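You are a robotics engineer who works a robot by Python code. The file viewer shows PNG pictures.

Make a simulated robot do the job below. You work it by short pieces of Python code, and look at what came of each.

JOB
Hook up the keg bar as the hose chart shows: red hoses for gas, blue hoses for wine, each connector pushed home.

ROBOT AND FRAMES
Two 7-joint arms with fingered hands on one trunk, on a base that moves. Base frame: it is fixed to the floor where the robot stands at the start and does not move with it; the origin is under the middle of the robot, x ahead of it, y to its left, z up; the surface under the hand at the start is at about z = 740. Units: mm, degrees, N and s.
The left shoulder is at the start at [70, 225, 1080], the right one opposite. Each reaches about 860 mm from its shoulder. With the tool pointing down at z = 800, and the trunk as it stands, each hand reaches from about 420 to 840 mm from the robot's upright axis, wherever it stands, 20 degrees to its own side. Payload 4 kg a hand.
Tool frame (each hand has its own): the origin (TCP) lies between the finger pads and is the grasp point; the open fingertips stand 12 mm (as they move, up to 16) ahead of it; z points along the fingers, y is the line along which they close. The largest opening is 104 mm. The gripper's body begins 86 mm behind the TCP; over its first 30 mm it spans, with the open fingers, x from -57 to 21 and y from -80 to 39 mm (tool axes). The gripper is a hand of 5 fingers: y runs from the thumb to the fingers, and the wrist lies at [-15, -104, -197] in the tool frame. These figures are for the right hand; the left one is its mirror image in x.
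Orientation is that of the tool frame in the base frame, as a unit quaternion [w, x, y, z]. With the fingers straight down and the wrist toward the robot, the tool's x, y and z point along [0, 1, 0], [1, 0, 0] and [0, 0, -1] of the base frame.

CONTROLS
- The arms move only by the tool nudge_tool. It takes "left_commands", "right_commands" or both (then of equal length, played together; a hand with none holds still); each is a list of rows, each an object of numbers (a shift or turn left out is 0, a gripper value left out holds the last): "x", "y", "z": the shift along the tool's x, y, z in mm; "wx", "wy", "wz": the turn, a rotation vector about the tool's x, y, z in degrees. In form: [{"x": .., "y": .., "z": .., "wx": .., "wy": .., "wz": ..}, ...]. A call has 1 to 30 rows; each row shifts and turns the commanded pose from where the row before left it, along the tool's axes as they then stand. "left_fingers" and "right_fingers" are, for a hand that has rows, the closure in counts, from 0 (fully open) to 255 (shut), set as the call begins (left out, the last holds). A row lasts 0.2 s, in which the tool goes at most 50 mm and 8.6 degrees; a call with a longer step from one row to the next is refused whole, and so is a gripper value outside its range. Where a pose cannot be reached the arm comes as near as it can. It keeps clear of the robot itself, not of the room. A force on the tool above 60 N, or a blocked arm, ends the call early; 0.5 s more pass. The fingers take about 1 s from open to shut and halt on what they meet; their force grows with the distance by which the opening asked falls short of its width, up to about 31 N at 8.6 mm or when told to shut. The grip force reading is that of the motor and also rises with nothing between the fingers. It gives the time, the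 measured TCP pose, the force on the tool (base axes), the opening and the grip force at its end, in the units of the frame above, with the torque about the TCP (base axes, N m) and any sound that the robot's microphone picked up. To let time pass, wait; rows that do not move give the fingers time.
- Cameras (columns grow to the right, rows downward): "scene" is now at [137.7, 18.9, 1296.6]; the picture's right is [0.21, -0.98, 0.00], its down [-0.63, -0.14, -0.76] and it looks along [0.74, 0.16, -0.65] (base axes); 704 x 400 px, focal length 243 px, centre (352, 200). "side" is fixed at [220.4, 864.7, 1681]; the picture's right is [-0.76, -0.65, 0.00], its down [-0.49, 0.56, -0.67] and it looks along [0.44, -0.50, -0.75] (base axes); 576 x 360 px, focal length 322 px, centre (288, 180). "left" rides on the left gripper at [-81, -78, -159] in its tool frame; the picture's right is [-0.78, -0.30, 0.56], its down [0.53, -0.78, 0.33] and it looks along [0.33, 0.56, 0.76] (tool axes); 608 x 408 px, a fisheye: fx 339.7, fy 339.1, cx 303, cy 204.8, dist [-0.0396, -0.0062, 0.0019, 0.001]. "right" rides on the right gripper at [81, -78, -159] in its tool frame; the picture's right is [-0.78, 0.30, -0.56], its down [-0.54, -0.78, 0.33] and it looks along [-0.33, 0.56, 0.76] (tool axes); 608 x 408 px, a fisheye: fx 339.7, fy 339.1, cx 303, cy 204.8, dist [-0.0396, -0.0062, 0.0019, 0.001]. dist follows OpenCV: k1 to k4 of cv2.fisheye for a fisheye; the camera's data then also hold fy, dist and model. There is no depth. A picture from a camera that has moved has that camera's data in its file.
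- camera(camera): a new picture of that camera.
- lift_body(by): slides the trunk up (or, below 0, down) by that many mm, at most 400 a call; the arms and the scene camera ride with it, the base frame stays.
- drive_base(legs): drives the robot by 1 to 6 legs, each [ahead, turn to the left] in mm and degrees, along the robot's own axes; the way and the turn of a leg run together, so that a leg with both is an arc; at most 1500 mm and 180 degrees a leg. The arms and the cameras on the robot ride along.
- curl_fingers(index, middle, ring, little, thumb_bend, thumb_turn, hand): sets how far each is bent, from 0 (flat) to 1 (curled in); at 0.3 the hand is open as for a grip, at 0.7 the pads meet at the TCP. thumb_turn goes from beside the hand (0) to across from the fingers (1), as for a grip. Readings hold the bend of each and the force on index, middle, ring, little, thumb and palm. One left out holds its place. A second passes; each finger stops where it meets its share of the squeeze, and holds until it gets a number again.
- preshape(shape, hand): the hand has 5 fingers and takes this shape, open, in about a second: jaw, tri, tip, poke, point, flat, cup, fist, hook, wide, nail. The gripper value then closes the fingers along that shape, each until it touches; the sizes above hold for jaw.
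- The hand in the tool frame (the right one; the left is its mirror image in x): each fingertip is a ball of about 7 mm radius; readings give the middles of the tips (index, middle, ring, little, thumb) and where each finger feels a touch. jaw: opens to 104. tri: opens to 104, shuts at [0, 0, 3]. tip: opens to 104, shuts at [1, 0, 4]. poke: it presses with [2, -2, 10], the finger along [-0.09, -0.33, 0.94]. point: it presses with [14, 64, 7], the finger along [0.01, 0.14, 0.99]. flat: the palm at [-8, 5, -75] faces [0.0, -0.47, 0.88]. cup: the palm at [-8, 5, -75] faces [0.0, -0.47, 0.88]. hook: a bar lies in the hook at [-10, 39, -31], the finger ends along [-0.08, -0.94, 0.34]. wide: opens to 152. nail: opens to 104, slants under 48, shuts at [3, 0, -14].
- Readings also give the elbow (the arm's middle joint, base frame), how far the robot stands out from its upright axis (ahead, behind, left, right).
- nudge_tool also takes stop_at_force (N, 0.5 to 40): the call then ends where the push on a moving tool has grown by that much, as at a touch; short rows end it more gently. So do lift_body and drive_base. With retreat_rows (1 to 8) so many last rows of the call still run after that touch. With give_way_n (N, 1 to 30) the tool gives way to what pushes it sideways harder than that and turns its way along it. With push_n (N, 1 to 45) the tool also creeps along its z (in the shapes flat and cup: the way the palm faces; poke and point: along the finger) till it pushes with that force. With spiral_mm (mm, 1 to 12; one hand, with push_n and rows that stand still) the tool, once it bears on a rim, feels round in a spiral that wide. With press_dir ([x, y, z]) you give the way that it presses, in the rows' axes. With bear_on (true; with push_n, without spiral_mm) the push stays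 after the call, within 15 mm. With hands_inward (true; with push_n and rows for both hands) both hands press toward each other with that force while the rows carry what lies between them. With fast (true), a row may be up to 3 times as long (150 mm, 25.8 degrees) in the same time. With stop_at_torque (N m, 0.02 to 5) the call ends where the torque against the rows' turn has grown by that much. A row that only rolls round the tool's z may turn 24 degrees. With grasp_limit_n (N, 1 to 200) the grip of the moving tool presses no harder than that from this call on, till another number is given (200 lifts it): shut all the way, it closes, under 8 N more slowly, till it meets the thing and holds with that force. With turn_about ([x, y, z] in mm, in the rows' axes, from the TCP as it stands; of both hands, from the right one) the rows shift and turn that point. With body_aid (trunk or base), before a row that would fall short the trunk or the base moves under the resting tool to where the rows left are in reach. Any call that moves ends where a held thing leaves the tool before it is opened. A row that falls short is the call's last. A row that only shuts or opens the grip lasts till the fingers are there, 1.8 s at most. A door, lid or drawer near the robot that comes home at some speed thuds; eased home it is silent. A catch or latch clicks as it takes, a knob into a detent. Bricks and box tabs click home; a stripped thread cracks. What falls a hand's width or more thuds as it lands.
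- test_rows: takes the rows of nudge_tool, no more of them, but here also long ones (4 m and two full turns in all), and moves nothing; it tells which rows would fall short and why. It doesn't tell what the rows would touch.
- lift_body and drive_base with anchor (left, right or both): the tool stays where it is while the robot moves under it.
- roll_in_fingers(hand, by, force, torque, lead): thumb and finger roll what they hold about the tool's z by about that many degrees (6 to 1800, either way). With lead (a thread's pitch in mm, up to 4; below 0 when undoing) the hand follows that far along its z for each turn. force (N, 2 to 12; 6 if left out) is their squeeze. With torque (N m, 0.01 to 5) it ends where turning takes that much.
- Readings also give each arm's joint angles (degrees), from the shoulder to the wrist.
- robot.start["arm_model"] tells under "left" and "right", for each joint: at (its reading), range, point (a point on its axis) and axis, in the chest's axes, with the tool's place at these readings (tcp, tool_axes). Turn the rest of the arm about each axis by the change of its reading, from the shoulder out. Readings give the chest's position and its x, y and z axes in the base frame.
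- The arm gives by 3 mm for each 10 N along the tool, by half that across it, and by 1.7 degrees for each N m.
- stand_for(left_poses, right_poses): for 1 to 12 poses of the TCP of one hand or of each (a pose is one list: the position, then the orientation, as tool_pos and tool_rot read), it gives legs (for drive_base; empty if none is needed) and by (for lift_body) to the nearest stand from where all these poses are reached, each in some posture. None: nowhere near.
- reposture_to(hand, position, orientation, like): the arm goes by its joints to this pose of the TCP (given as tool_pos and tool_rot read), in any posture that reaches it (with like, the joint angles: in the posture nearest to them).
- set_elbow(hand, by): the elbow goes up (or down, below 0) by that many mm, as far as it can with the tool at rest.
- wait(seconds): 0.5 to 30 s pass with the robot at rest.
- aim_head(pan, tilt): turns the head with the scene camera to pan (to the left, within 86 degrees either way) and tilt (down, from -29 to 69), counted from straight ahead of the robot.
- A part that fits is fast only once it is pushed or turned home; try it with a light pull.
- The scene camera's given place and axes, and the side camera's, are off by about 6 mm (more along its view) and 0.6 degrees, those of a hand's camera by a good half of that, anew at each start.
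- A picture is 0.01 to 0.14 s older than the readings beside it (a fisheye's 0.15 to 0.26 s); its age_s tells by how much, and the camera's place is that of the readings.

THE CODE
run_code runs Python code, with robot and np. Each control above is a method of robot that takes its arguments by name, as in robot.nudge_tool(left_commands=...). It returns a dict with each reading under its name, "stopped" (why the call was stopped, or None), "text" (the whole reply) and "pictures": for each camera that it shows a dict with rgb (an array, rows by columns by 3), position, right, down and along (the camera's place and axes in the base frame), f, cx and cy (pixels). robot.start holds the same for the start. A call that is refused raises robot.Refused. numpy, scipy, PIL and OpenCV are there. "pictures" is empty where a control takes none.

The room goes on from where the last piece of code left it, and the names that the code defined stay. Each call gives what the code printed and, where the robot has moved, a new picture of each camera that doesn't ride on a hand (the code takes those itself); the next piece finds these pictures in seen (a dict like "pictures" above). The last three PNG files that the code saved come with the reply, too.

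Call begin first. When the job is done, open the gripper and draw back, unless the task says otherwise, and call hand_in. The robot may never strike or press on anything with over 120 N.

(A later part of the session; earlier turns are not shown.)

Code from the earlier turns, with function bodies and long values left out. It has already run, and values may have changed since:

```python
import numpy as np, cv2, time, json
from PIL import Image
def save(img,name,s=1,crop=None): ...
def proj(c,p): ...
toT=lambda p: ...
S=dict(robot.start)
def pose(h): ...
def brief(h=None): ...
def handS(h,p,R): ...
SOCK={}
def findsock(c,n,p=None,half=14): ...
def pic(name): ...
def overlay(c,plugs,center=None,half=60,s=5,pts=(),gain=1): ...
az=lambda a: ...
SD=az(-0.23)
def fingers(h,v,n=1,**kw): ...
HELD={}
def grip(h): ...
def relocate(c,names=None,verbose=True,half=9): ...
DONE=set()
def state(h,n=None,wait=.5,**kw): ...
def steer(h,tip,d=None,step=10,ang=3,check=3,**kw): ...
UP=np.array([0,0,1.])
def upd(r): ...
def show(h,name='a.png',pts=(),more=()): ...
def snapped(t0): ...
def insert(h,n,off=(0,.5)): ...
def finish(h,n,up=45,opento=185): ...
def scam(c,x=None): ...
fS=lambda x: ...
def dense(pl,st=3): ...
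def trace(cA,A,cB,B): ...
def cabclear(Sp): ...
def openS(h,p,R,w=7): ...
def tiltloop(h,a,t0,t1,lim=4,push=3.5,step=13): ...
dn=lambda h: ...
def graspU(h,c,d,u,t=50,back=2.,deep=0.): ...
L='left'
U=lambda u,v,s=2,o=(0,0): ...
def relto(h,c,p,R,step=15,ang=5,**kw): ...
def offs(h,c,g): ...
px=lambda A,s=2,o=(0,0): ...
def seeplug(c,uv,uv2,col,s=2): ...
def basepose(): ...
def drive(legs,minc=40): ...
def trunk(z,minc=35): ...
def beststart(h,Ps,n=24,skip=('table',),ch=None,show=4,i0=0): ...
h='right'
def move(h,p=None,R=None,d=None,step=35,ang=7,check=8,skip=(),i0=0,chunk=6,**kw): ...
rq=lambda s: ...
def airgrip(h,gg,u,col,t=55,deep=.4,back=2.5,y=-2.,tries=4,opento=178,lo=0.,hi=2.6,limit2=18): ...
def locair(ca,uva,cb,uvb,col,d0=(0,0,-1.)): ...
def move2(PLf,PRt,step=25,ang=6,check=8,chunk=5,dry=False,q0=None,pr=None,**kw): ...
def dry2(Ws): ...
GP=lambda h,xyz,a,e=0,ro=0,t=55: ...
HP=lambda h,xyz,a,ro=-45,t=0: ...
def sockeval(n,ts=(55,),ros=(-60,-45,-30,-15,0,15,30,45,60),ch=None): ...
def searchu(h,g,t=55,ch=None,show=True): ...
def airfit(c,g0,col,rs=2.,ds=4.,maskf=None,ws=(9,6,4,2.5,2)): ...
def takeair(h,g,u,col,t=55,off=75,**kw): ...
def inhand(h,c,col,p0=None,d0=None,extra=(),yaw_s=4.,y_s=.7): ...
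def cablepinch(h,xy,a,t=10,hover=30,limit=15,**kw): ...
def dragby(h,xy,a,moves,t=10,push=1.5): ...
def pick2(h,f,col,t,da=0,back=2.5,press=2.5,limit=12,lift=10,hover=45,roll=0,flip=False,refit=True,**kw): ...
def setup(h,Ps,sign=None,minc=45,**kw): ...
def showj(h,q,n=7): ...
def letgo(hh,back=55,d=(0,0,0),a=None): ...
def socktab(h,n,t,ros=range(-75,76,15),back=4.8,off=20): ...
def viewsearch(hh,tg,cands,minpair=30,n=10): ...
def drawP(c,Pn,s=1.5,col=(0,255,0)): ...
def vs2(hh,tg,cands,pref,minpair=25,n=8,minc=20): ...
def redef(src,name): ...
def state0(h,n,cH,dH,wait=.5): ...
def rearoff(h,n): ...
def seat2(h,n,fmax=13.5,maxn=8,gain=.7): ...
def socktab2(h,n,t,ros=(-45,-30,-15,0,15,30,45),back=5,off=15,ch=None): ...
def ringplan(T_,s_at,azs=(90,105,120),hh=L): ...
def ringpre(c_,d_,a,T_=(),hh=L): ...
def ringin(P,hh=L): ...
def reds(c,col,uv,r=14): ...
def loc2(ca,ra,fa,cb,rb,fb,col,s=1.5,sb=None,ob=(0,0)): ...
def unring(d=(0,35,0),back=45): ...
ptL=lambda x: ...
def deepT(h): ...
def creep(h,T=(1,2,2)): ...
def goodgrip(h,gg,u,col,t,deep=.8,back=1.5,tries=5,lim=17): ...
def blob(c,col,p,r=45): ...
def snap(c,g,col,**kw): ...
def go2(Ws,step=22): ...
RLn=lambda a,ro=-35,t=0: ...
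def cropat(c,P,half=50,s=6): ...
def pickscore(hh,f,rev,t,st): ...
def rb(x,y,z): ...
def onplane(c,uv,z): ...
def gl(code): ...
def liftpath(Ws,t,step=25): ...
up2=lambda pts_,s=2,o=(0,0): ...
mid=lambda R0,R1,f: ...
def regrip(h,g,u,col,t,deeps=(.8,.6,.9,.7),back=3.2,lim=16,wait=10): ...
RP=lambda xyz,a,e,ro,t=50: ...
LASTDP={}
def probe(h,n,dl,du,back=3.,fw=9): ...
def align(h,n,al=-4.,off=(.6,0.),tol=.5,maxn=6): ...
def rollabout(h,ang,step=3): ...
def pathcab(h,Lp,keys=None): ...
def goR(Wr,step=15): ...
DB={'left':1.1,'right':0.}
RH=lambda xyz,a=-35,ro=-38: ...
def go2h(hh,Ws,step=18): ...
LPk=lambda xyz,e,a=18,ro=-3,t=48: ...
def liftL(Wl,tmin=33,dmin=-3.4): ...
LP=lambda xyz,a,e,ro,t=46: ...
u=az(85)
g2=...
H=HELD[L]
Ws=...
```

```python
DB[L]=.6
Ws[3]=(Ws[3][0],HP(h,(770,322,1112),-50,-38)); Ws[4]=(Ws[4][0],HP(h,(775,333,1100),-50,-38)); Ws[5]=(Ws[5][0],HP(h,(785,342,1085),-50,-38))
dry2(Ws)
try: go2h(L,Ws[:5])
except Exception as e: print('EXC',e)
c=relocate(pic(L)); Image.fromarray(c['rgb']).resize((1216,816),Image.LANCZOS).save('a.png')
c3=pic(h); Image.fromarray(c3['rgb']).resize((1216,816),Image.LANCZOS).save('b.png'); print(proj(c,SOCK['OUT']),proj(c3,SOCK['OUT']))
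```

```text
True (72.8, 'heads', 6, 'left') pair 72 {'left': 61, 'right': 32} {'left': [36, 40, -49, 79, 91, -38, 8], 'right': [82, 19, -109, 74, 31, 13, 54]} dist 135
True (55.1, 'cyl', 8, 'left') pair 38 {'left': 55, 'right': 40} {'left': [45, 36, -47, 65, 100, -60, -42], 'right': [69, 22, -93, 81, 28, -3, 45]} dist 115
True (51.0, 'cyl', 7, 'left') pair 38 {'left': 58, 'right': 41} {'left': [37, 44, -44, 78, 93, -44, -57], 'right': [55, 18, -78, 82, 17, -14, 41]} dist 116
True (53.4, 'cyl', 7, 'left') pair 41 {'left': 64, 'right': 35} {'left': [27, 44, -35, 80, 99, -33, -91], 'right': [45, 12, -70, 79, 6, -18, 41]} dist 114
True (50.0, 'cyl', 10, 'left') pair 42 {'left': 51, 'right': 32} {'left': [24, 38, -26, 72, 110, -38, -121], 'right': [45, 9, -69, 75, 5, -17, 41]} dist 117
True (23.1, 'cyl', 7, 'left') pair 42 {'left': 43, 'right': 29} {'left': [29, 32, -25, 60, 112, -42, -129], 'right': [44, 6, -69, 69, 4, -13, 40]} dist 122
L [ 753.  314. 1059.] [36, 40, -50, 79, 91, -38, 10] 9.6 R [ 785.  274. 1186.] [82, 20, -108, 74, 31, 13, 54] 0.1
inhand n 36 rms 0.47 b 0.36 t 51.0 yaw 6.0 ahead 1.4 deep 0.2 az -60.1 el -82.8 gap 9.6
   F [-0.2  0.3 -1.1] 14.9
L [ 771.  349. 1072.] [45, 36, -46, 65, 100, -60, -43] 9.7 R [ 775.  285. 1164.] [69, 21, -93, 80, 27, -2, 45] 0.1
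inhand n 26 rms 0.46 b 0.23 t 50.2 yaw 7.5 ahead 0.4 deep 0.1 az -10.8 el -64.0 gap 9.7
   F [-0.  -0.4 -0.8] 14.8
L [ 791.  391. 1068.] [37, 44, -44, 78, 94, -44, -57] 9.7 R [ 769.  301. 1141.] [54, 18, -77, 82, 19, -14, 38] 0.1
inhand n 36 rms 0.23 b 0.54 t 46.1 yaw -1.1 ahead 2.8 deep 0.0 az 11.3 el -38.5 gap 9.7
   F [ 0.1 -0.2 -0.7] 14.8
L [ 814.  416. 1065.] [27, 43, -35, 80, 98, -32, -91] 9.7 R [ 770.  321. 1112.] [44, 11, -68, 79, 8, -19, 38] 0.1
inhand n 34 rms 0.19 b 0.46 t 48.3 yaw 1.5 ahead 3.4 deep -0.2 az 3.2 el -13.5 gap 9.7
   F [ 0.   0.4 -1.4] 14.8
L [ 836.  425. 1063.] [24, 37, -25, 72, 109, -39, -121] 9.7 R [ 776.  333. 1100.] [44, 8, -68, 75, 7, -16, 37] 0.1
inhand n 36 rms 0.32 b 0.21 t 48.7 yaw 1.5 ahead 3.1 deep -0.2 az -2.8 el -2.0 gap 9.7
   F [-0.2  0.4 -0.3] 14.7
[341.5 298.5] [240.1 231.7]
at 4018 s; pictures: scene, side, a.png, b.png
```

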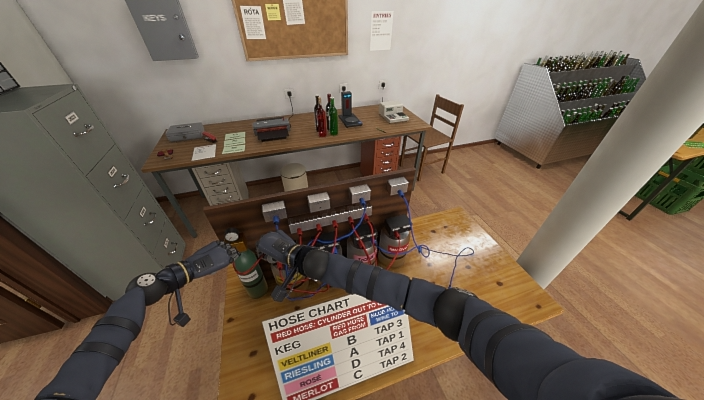

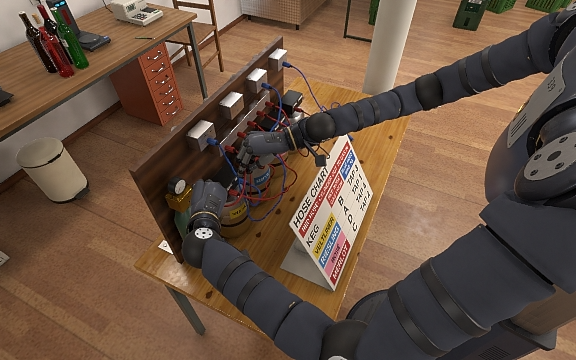

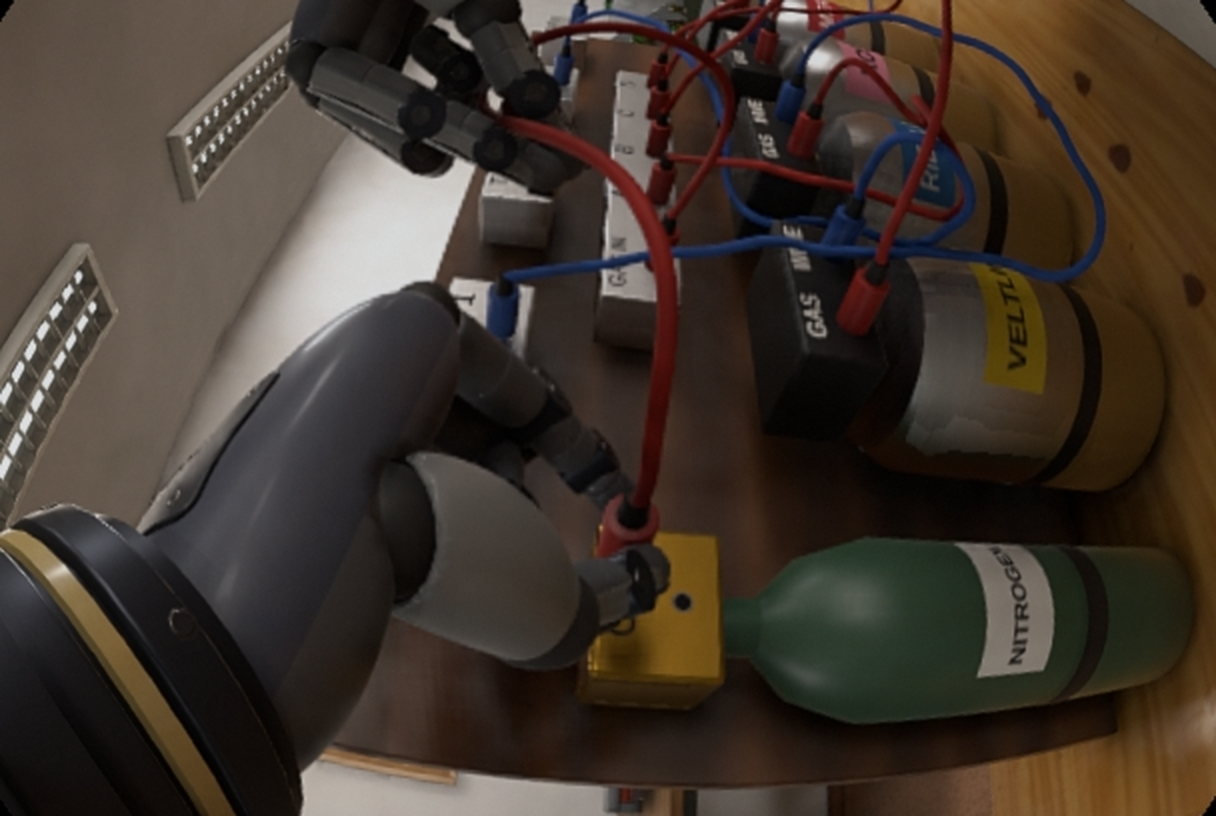

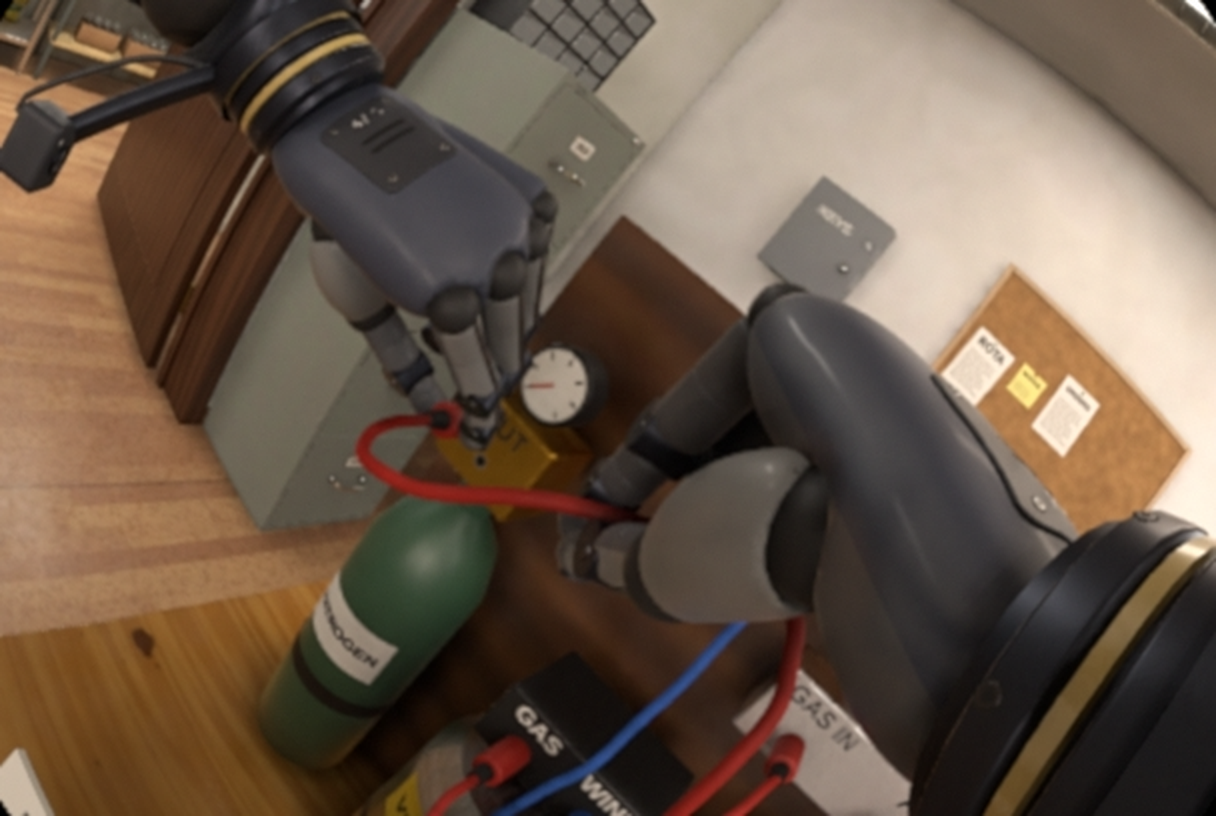

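```python
OUTOK=True
move(h,*HP(h,(782,340,1090),-50,-38))
H=state(L,'OUT'); steer(L,SOCK['OUT']-SD*18+UP*32,SD); H=state(L,'OUT')
c=relocate(pic(L),half=14); print(c['dp'],c.get('used')); save(overlay(c,[(H['p'],H['dw'])],half=70,s=6,pts=[SOCK['OUT']]),'a.png')
print(findsock(pic(L),'OUT',half=14)[:3])
c3=pic(h); print(findsock(c3,'OUT',half=14)[:3])
```

```text
inhand n 35 rms 0.24 b 0.17 t 48.5 yaw 1.1 ahead 2.9 deep -0.1 az -2.2 el -1.9 gap 9.7
   tip-sock: along -18.6 left -2.6 up 27.1 reloc [-0.2 -2.6  2. ] ['OUT'] F [-0.1 -0.3 -0.5] ff 14.7
inhand n 35 rms 0.18 b 0.13 t 47.4 yaw 0.1 ahead 3.1 deep -0.0 az 1.0 el 0.6 gap 9.7
   tip-sock: along -18.4 left 1.1 up 32.3 reloc [ 0.  -1.5  2. ] ['OUT'] F [-0.1  0.2 -0.7] ff 14.7
reloc left ['OUT'] [ 0.  -1.5  2. ] [-0. -0. -0.] rms 0.02
[ 0.  -1.5  2.  -0.  -0.  -0. ] ['OUT']
(array([350.2, 294.5]), 0.9757189750671387, (np.float64(-1.5), np.float64(2.0)))
(array([244.9, 228.1]), 0.7233048677444458, (np.float64(-1.5), np.float64(-1.0)))
at 4021 s; pictures: scene, side, a.png
```

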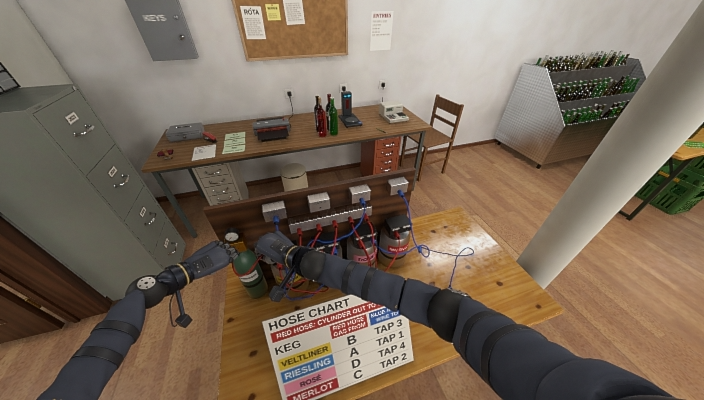

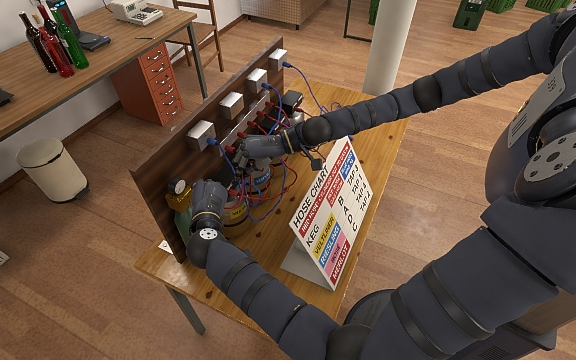

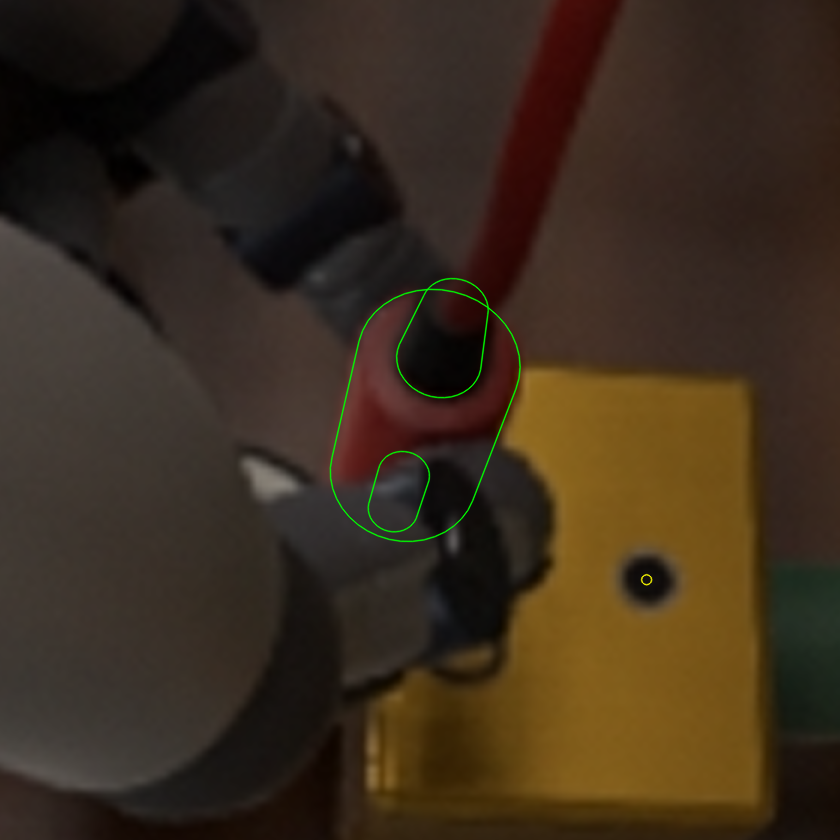

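```python
LASTDP[L]=np.array([0,-1.7,2.,0,0,0]); OUTOK=False
H=state(L,'OUT'); steer(L,SOCK['OUT']-SD*9,SD); H=state(L,'OUT')
print(align(L,'OUT',off=(-.7,-.6)))
d=probe(L,'OUT',0,0,back=0,fw=12); show(L)
c3=pic(h); save(overlay(c3,[(HELD[L]['p'],HELD[L]['dw'])],half=40,s=10,pts=[SOCK['OUT']]),'b.png')
```

```text
inhand n 35 rms 0.24 b 0.08 t 47.3 yaw 0.1 ahead 3.0 deep -0.0 az 1.0 el 0.7 gap 9.7
   tip-sock: along -18.5 left 0.8 up 32.2 reloc [ 0.  -1.7  2. ] None F [-0.4 -0.5  0.6] ff 14.7
inhand n 36 rms 0.18 b 0.22 t 49.0 yaw -0.7 ahead 3.4 deep -0.5 az 0.2 el -1.7 gap 9.7
   tip-sock: along -7.6 left 0.2 up -0.4 reloc [ 0.  -1.7  2. ] None F [ 0.5  0.3 -0.4] ff 14.7
inhand n 35 rms 0.17 b 0.31 t 49.3 yaw 0.9 ahead 3.1 deep -0.6 az -1.4 el -1.5 gap 9.7
   tip-sock: along -5.3 left -1.8 up -0.6 reloc [ 0.  -1.7  2. ] None F [0.9 0.2 0. ] ff 15.0
inhand n 35 rms 0.21 b 0.32 t 49.6 yaw 0.8 ahead 3.1 deep -0.5 az -1.4 el -1.7 gap 9.7
   tip-sock: along -4.3 left -1.0 up -1.0 reloc [ 0.  -1.7  2. ] None F [-0.4 -0.1  0.4] ff 14.9
True
inhand n 37 rms 0.31 b 0.16 t 49.8 yaw 2.8 ahead 2.3 deep -0.5 az -3.4 el -1.3 gap 9.7
   tip-sock: along -5.2 left -1.9 up -0.7 reloc [ 0.  -1.7  2. ] None F [ 0.1 -0.5  0. ] ff 14.9
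inhand n 35 rms 0.28 b 0.21 t 52.0 yaw -0.1 ahead 3.3 deep 0.1 az -1.5 el -4.3 gap 9.7
   tip-sock: along 4.7 left -1.8 up -0.6 reloc [ 0.  -1.7  2. ] None F [-0.5 -0.5 -0.5] ff 15.6
probe depth 4.7 stopped in row 12  [ 858.7  425.1 1035.9]
at 4030 s; pictures: scene, side, a.png, b.png
```

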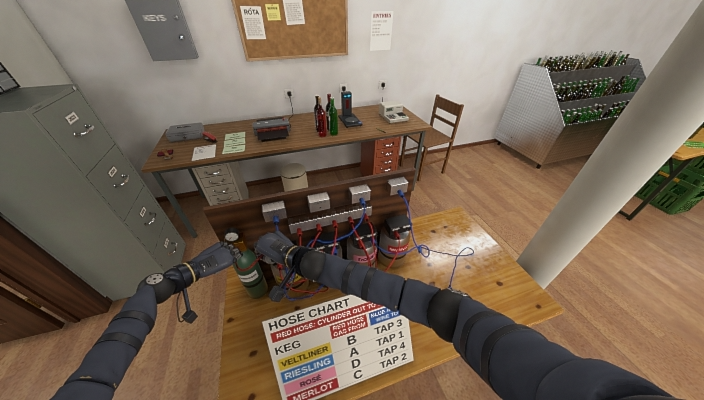

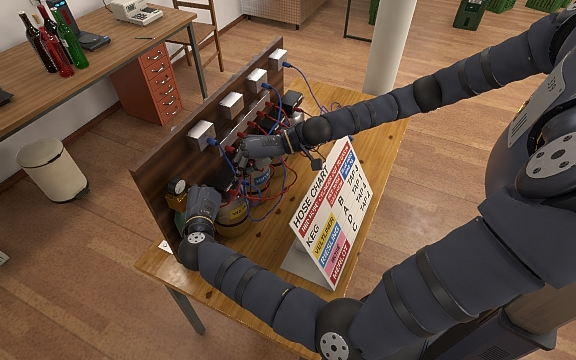

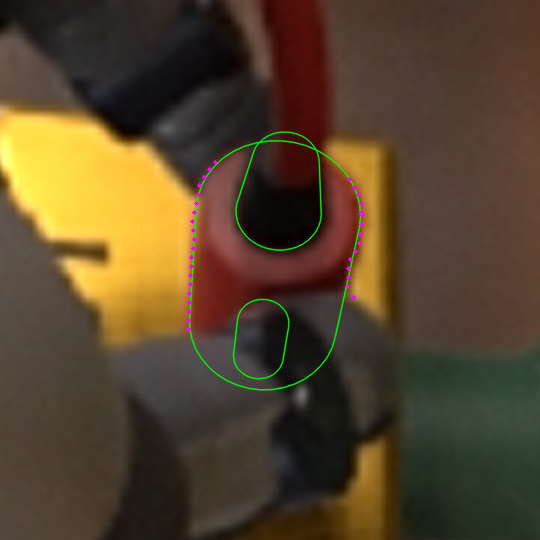

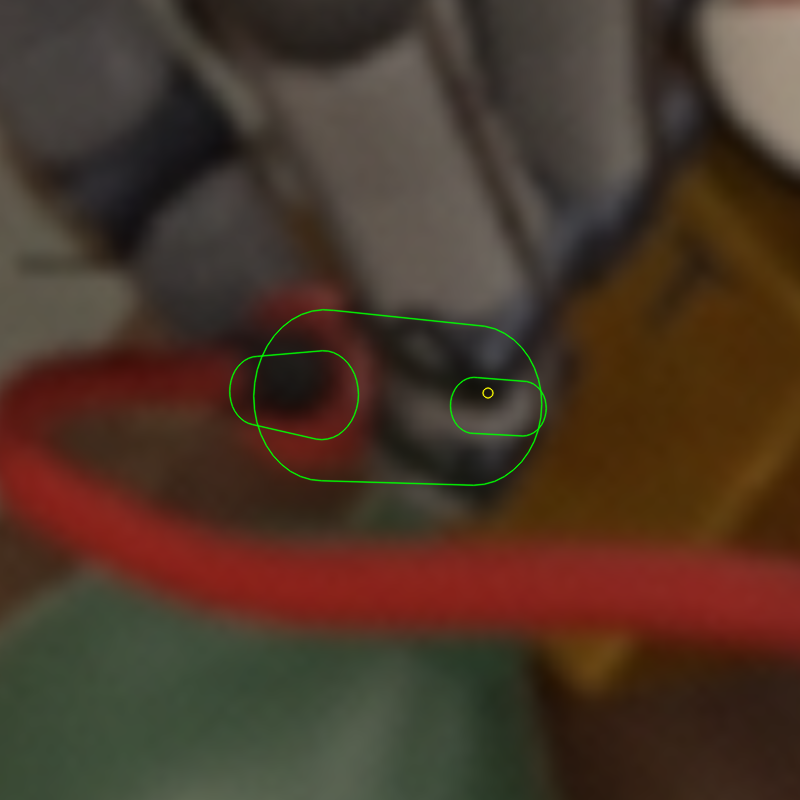

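```python
ok=seat2(L,'OUT',lo=-1.3,uo=-.6); print('snapped',ok); show(L)
```

```text
rear left 0.2 up 2.6 depth 4.8 fw 3.5
inhand n 35 rms 0.22 b 0.17 t 48.4 yaw 0.3 ahead 2.8 deep 0.4 az -0.7 el -0.8 gap 9.7
   tip-sock: along 4.5 left -1.3 up -0.3 reloc [ 0.  -1.7  2. ] None F [-4.9 -1.3  1.3] ff 16.4
   rear left 0.3 up 0.7 depth 4.5 fw 3.5
inhand n 37 rms 0.18 b 0.13 t 48.0 yaw 1.0 ahead 1.8 deep 0.3 az -1.6 el -0.4 gap 9.6
   tip-sock: along 6.0 left -2.2 up -0.5 reloc [ 0.  -1.7  2. ] None F [-9.3 -1.3  1.3] ff 17.2
   rear left -0.1 up 0.3 depth 6.0 fw 2.4
inhand n 37 rms 0.30 b 0.21 t 44.4 yaw -1.9 ahead 2.6 deep 0.1 az 2.4 el 2.1 gap 10.0
   tip-sock: along 8.0 left -0.7 up -0.8 reloc [ 1.  -1.3  1.9] ['T2'] F [-10.6  -0.9   2.1] ff 17.5
   rear left -1.0 up -1.5 depth 8.1 fw 2.0
  >> 4034.8 ['heard: snap']
inhand n 36 rms 0.27 b 0.07 t 47.6 yaw 0.9 ahead 2.1 deep 0.5 az -1.3 el -0.1 gap 9.9
   tip-sock: along 11.0 left -1.4 up -0.5 reloc [ 0.9 -1.2  2.7] ['T2'] F [-9.  -2.1  1.3] ff 18.1
snapped True
at 4035 s; pictures: scene, side, a.png
```

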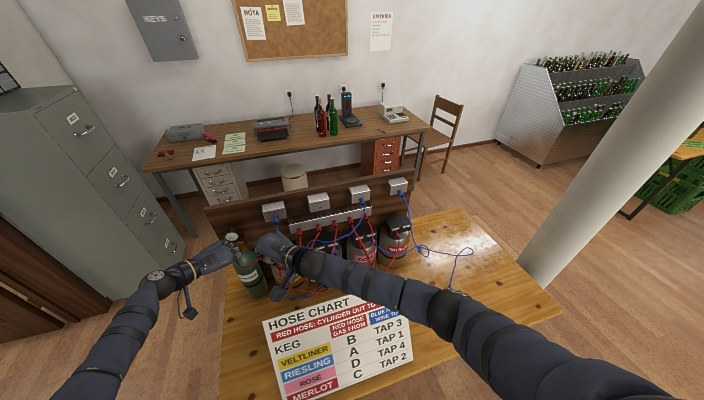

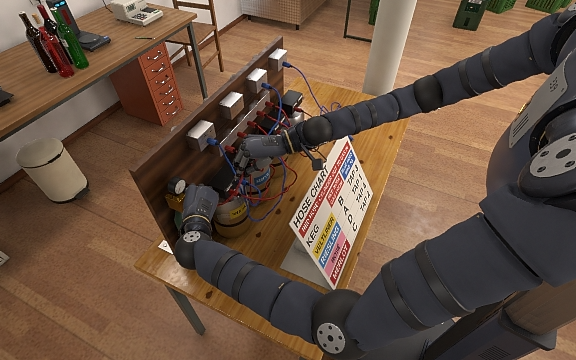

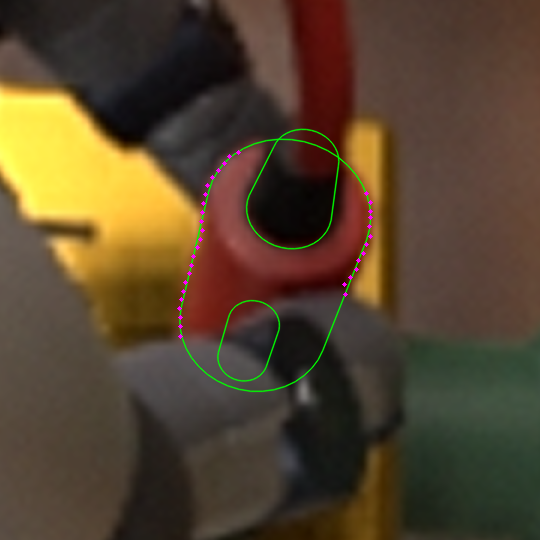

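```python
finish(L,'OUT',up=45,opento=195); print(DONE,len(DONE))
p,R=pose(L); move(L,p+np.array([-35,40,60]),R)
fingers(h,110,4); upd(robot.wait(seconds=1))
c=relocate(pic(L)); Image.fromarray(c['rgb']).resize((1216,816),Image.LANCZOS).save('a.png')
c3=pic(h); Image.fromarray(c3['rgb']).resize((1216,816),Image.LANCZOS).save('b.png'); brief()
```

```text
inhand n 35 rms 0.14 b 0.10 t 48.3 yaw 2.8 ahead 3.4 deep 0.0 az -3.0 el 0.2 gap 8.2
   tip-sock: along 11.1 left -1.1 up -0.3 reloc [ 0.  -1.7  2. ] None F [3.1 0.7 0.9] ff 14.0
pull test [2.3 0.1 0.3] 11.1
{'G1', 'G3', 'IN', 'T1', 'OUT', 'T4', 'G4', 'W2', 'C', 'T3', 'G2', 'B', 'W1', 'W3', 'D', 'A'} 16
left p [ 805.9  465.  1138.9] F [-0.4 -0.6 -0.4] gap 26.9 ff [0.1, 0.0, 0.1, 0.1, 0.0, 0.0] q [19, 50, -21, 88, 110, -37, -109] el [ 377.  702. 1245.]
right p [ 780.9  339.9 1094.8] F [-0.6 -0.   0.2] gap 58.8 ff [0.0, 0.0, 0.0, 0.0, 0.0, 0.0] q [44, 7, -68, 72, 7, -15, 37] el [ 420.  -28. 1214.]
at 4050 s; pictures: scene, side, a.png, b.png
```

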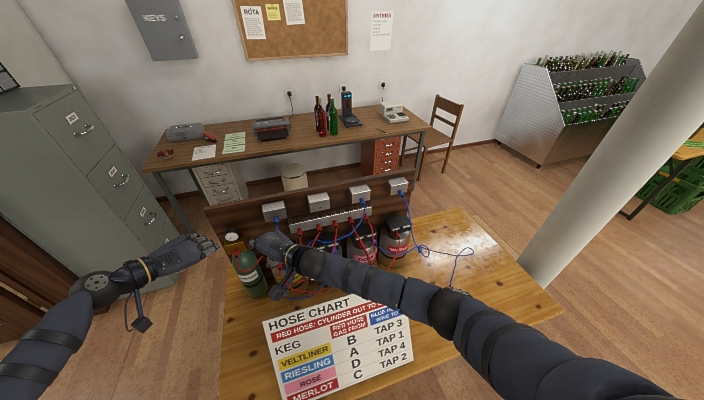

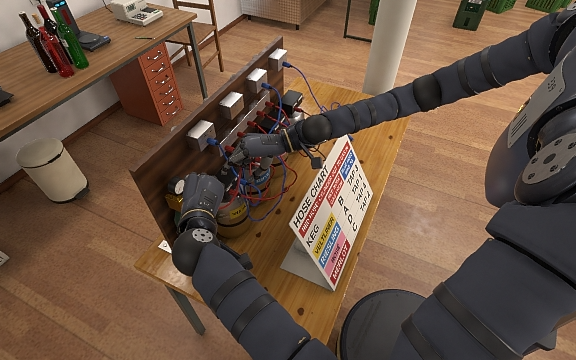

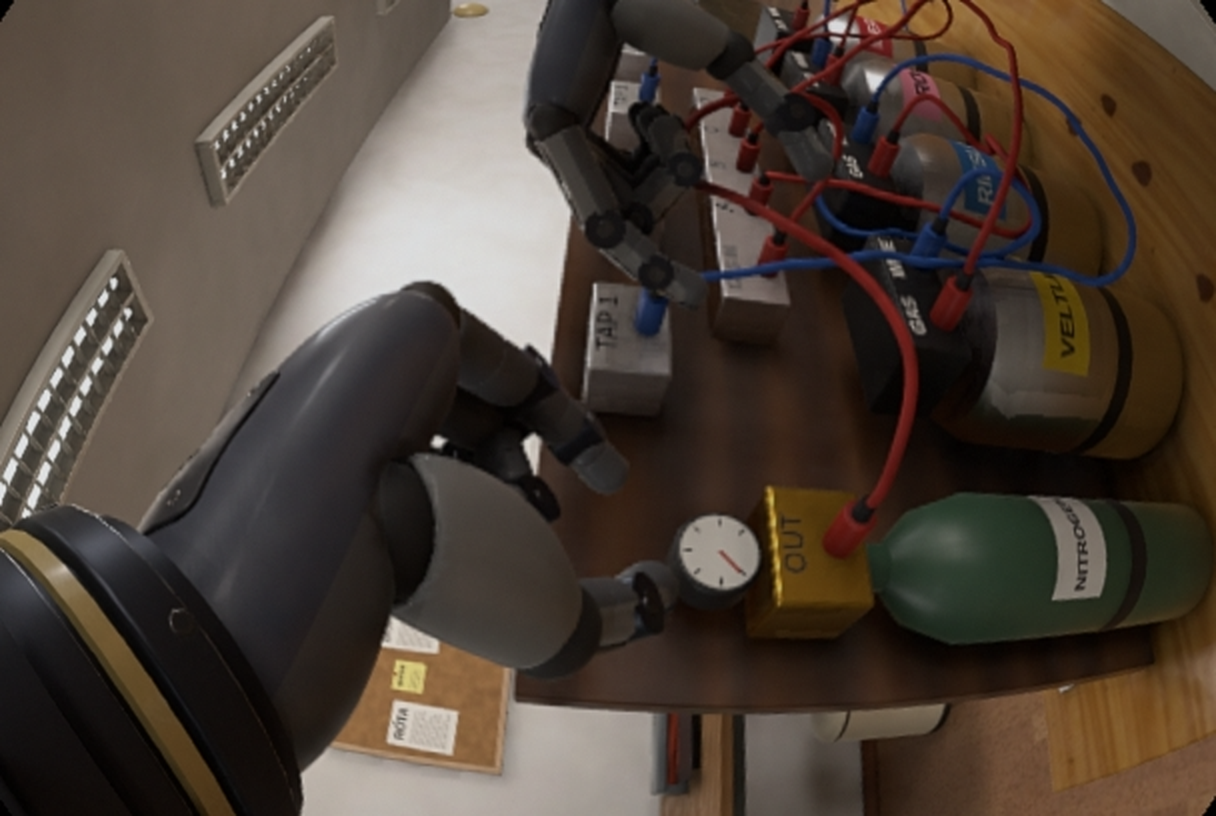

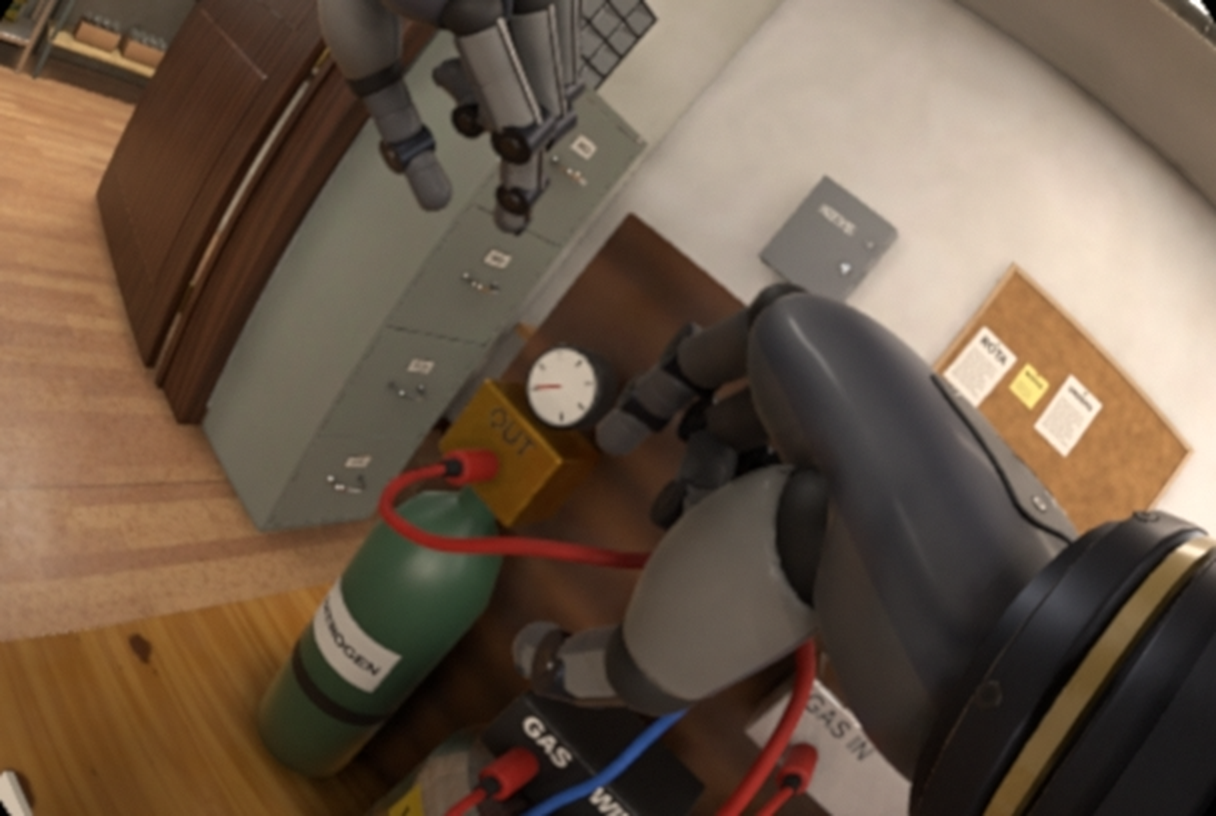

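```python
p_,R_=pose(h); print(np.round(R_,2))
r=move(h,p_-R_[:,2]*30+R_[:,1]*10,step=10,stop_at_force=2.5,check=None); print(r['stopped'],toT(S['right_force']),S['right_finger forces'])
c=relocate(pic(L)); Image.fromarray(c['rgb'][0:260,200:560]).resize((1080,780),Image.LANCZOS).save('a.png')
c3=pic(h); Image.fromarray(c3['rgb']).resize((1216,816),Image.LANCZOS).save('b.png')
```

```text
[[-0.6  0.6  0.5]
 [ 0.8  0.5  0.4]
 [-0.   0.6 -0.8]]
None [0.4 0.3 0.3] [0.0, 0.0, 0.1, 0.1, 0.1, 0.0]
reloc left ['T2'] [ 1.5 -0.9  1.2] [3. 1. 5.] rms 0.06
at 4052 s; pictures: scene, side, a.png, b.png
```

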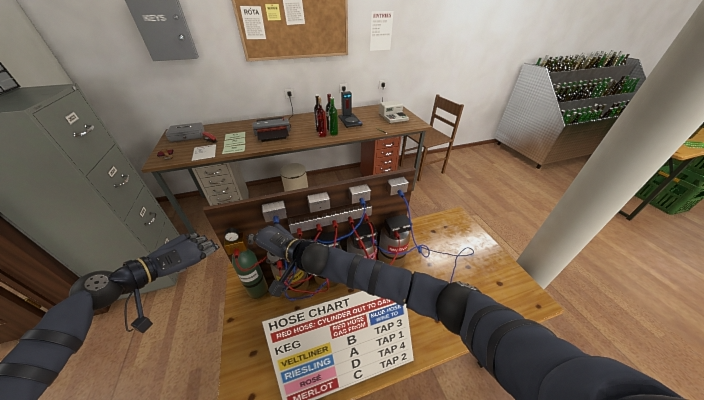

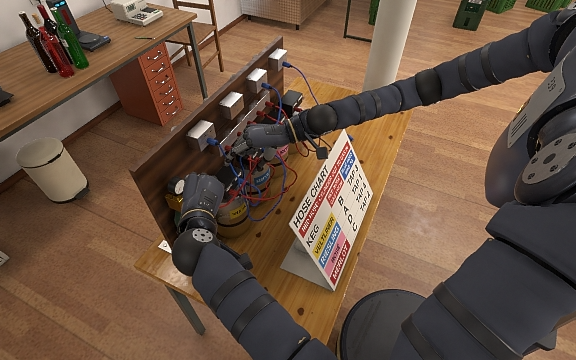

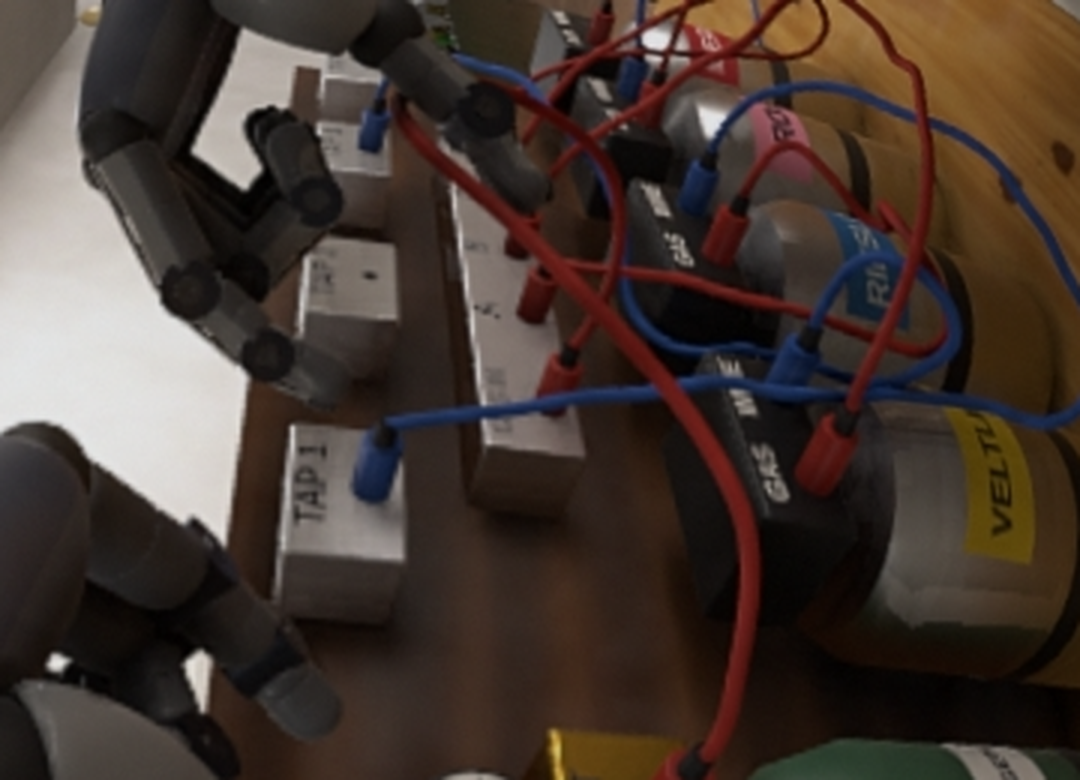

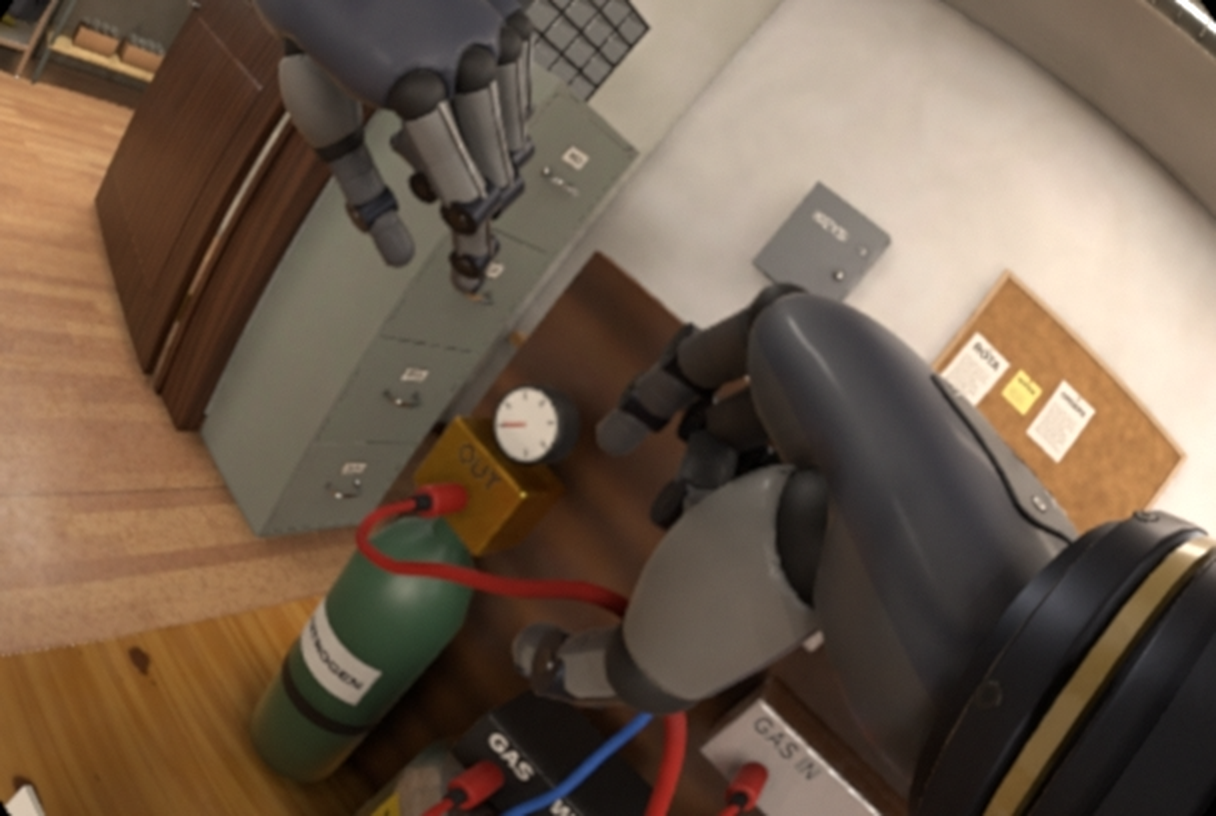

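```python
p_,R_=pose(h)
r=move(h,p_-R_[:,2]*50-R_[:,1]*30,step=10,stop_at_force=2.5,check=None); print(r['stopped'],toT(S['right_force']),S['right_finger forces'])
upd(robot.wait(seconds=1))
c=pic(L); Image.fromarray(c['rgb']).resize((1216,816),Image.LANCZOS).save('a.png')
c3=pic(h); Image.fromarray(c3['rgb']).resize((1216,816),Image.LANCZOS).save('b.png')
```

```text
None [ 0.  -0.3 -0.3] [0.0, 0.0, 0.0, 0.0, 0.1, 0.1]
at 4056 s; pictures: scene, side, a.png, b.png
```

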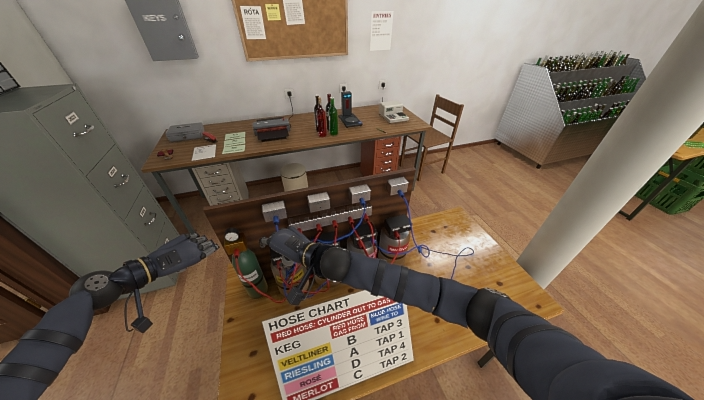

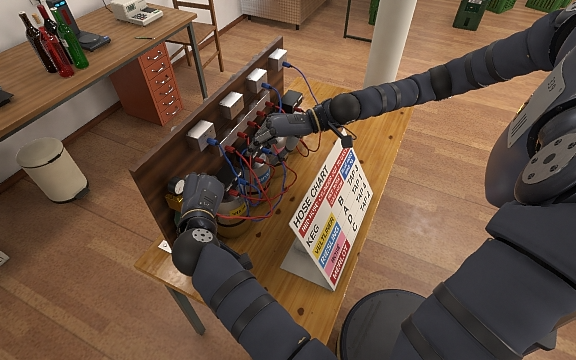

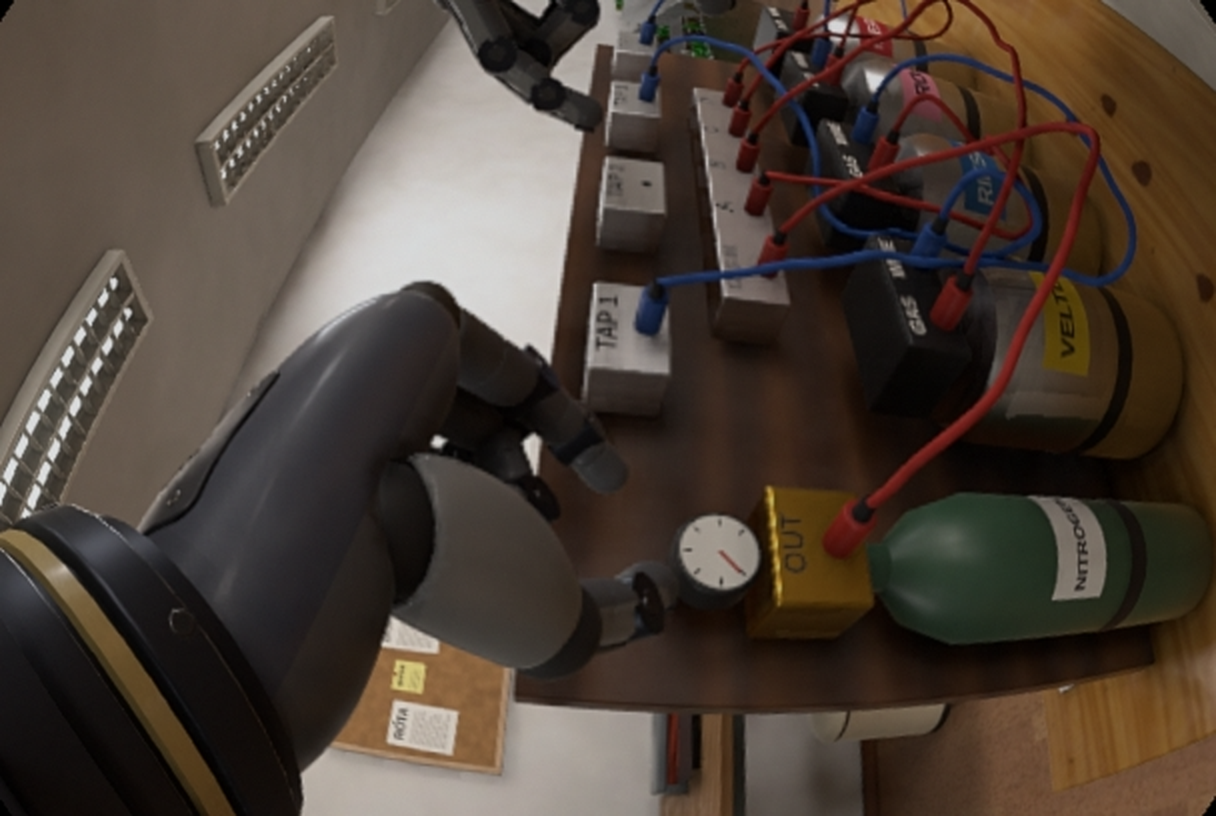

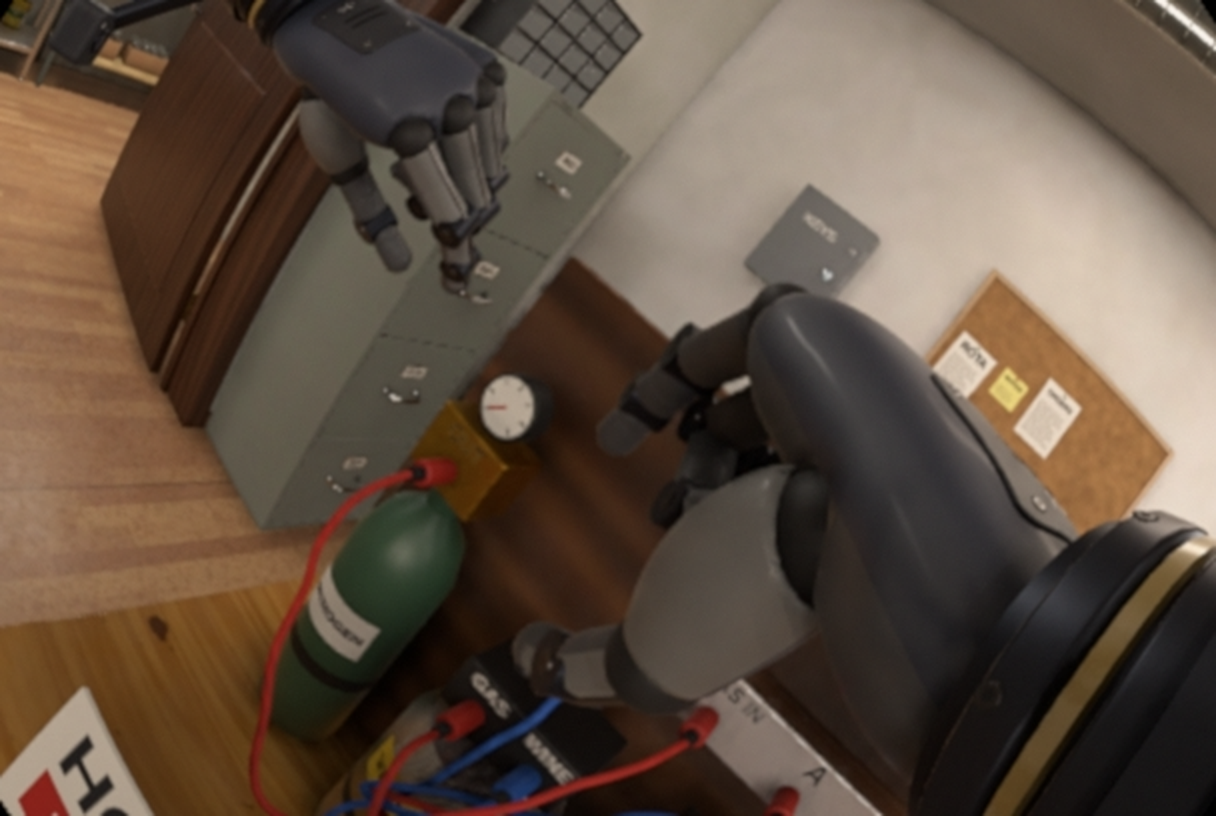

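```python
p_,R_=pose(h); move(h,p_+[-40,-80,170],R_); p_,R_=pose(L); move(L,p_+[-90,0,150],R_)
brief(); print(basepose())
```

```text
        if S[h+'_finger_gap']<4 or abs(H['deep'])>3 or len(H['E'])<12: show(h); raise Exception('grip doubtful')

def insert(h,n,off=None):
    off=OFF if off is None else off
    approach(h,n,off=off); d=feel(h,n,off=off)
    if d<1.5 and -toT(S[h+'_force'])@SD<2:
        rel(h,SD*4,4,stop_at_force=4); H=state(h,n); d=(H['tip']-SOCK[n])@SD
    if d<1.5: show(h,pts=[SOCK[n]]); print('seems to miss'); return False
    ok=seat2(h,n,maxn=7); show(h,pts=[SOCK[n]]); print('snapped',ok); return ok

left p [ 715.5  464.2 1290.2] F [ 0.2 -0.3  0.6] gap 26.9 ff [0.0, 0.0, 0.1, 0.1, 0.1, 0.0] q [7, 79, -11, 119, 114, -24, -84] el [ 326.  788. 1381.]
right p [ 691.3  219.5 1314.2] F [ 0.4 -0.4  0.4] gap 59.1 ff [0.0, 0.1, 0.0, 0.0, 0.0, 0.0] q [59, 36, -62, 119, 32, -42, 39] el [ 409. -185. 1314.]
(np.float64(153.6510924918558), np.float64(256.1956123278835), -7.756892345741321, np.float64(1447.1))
at 4059 s; pictures: scene, side
```

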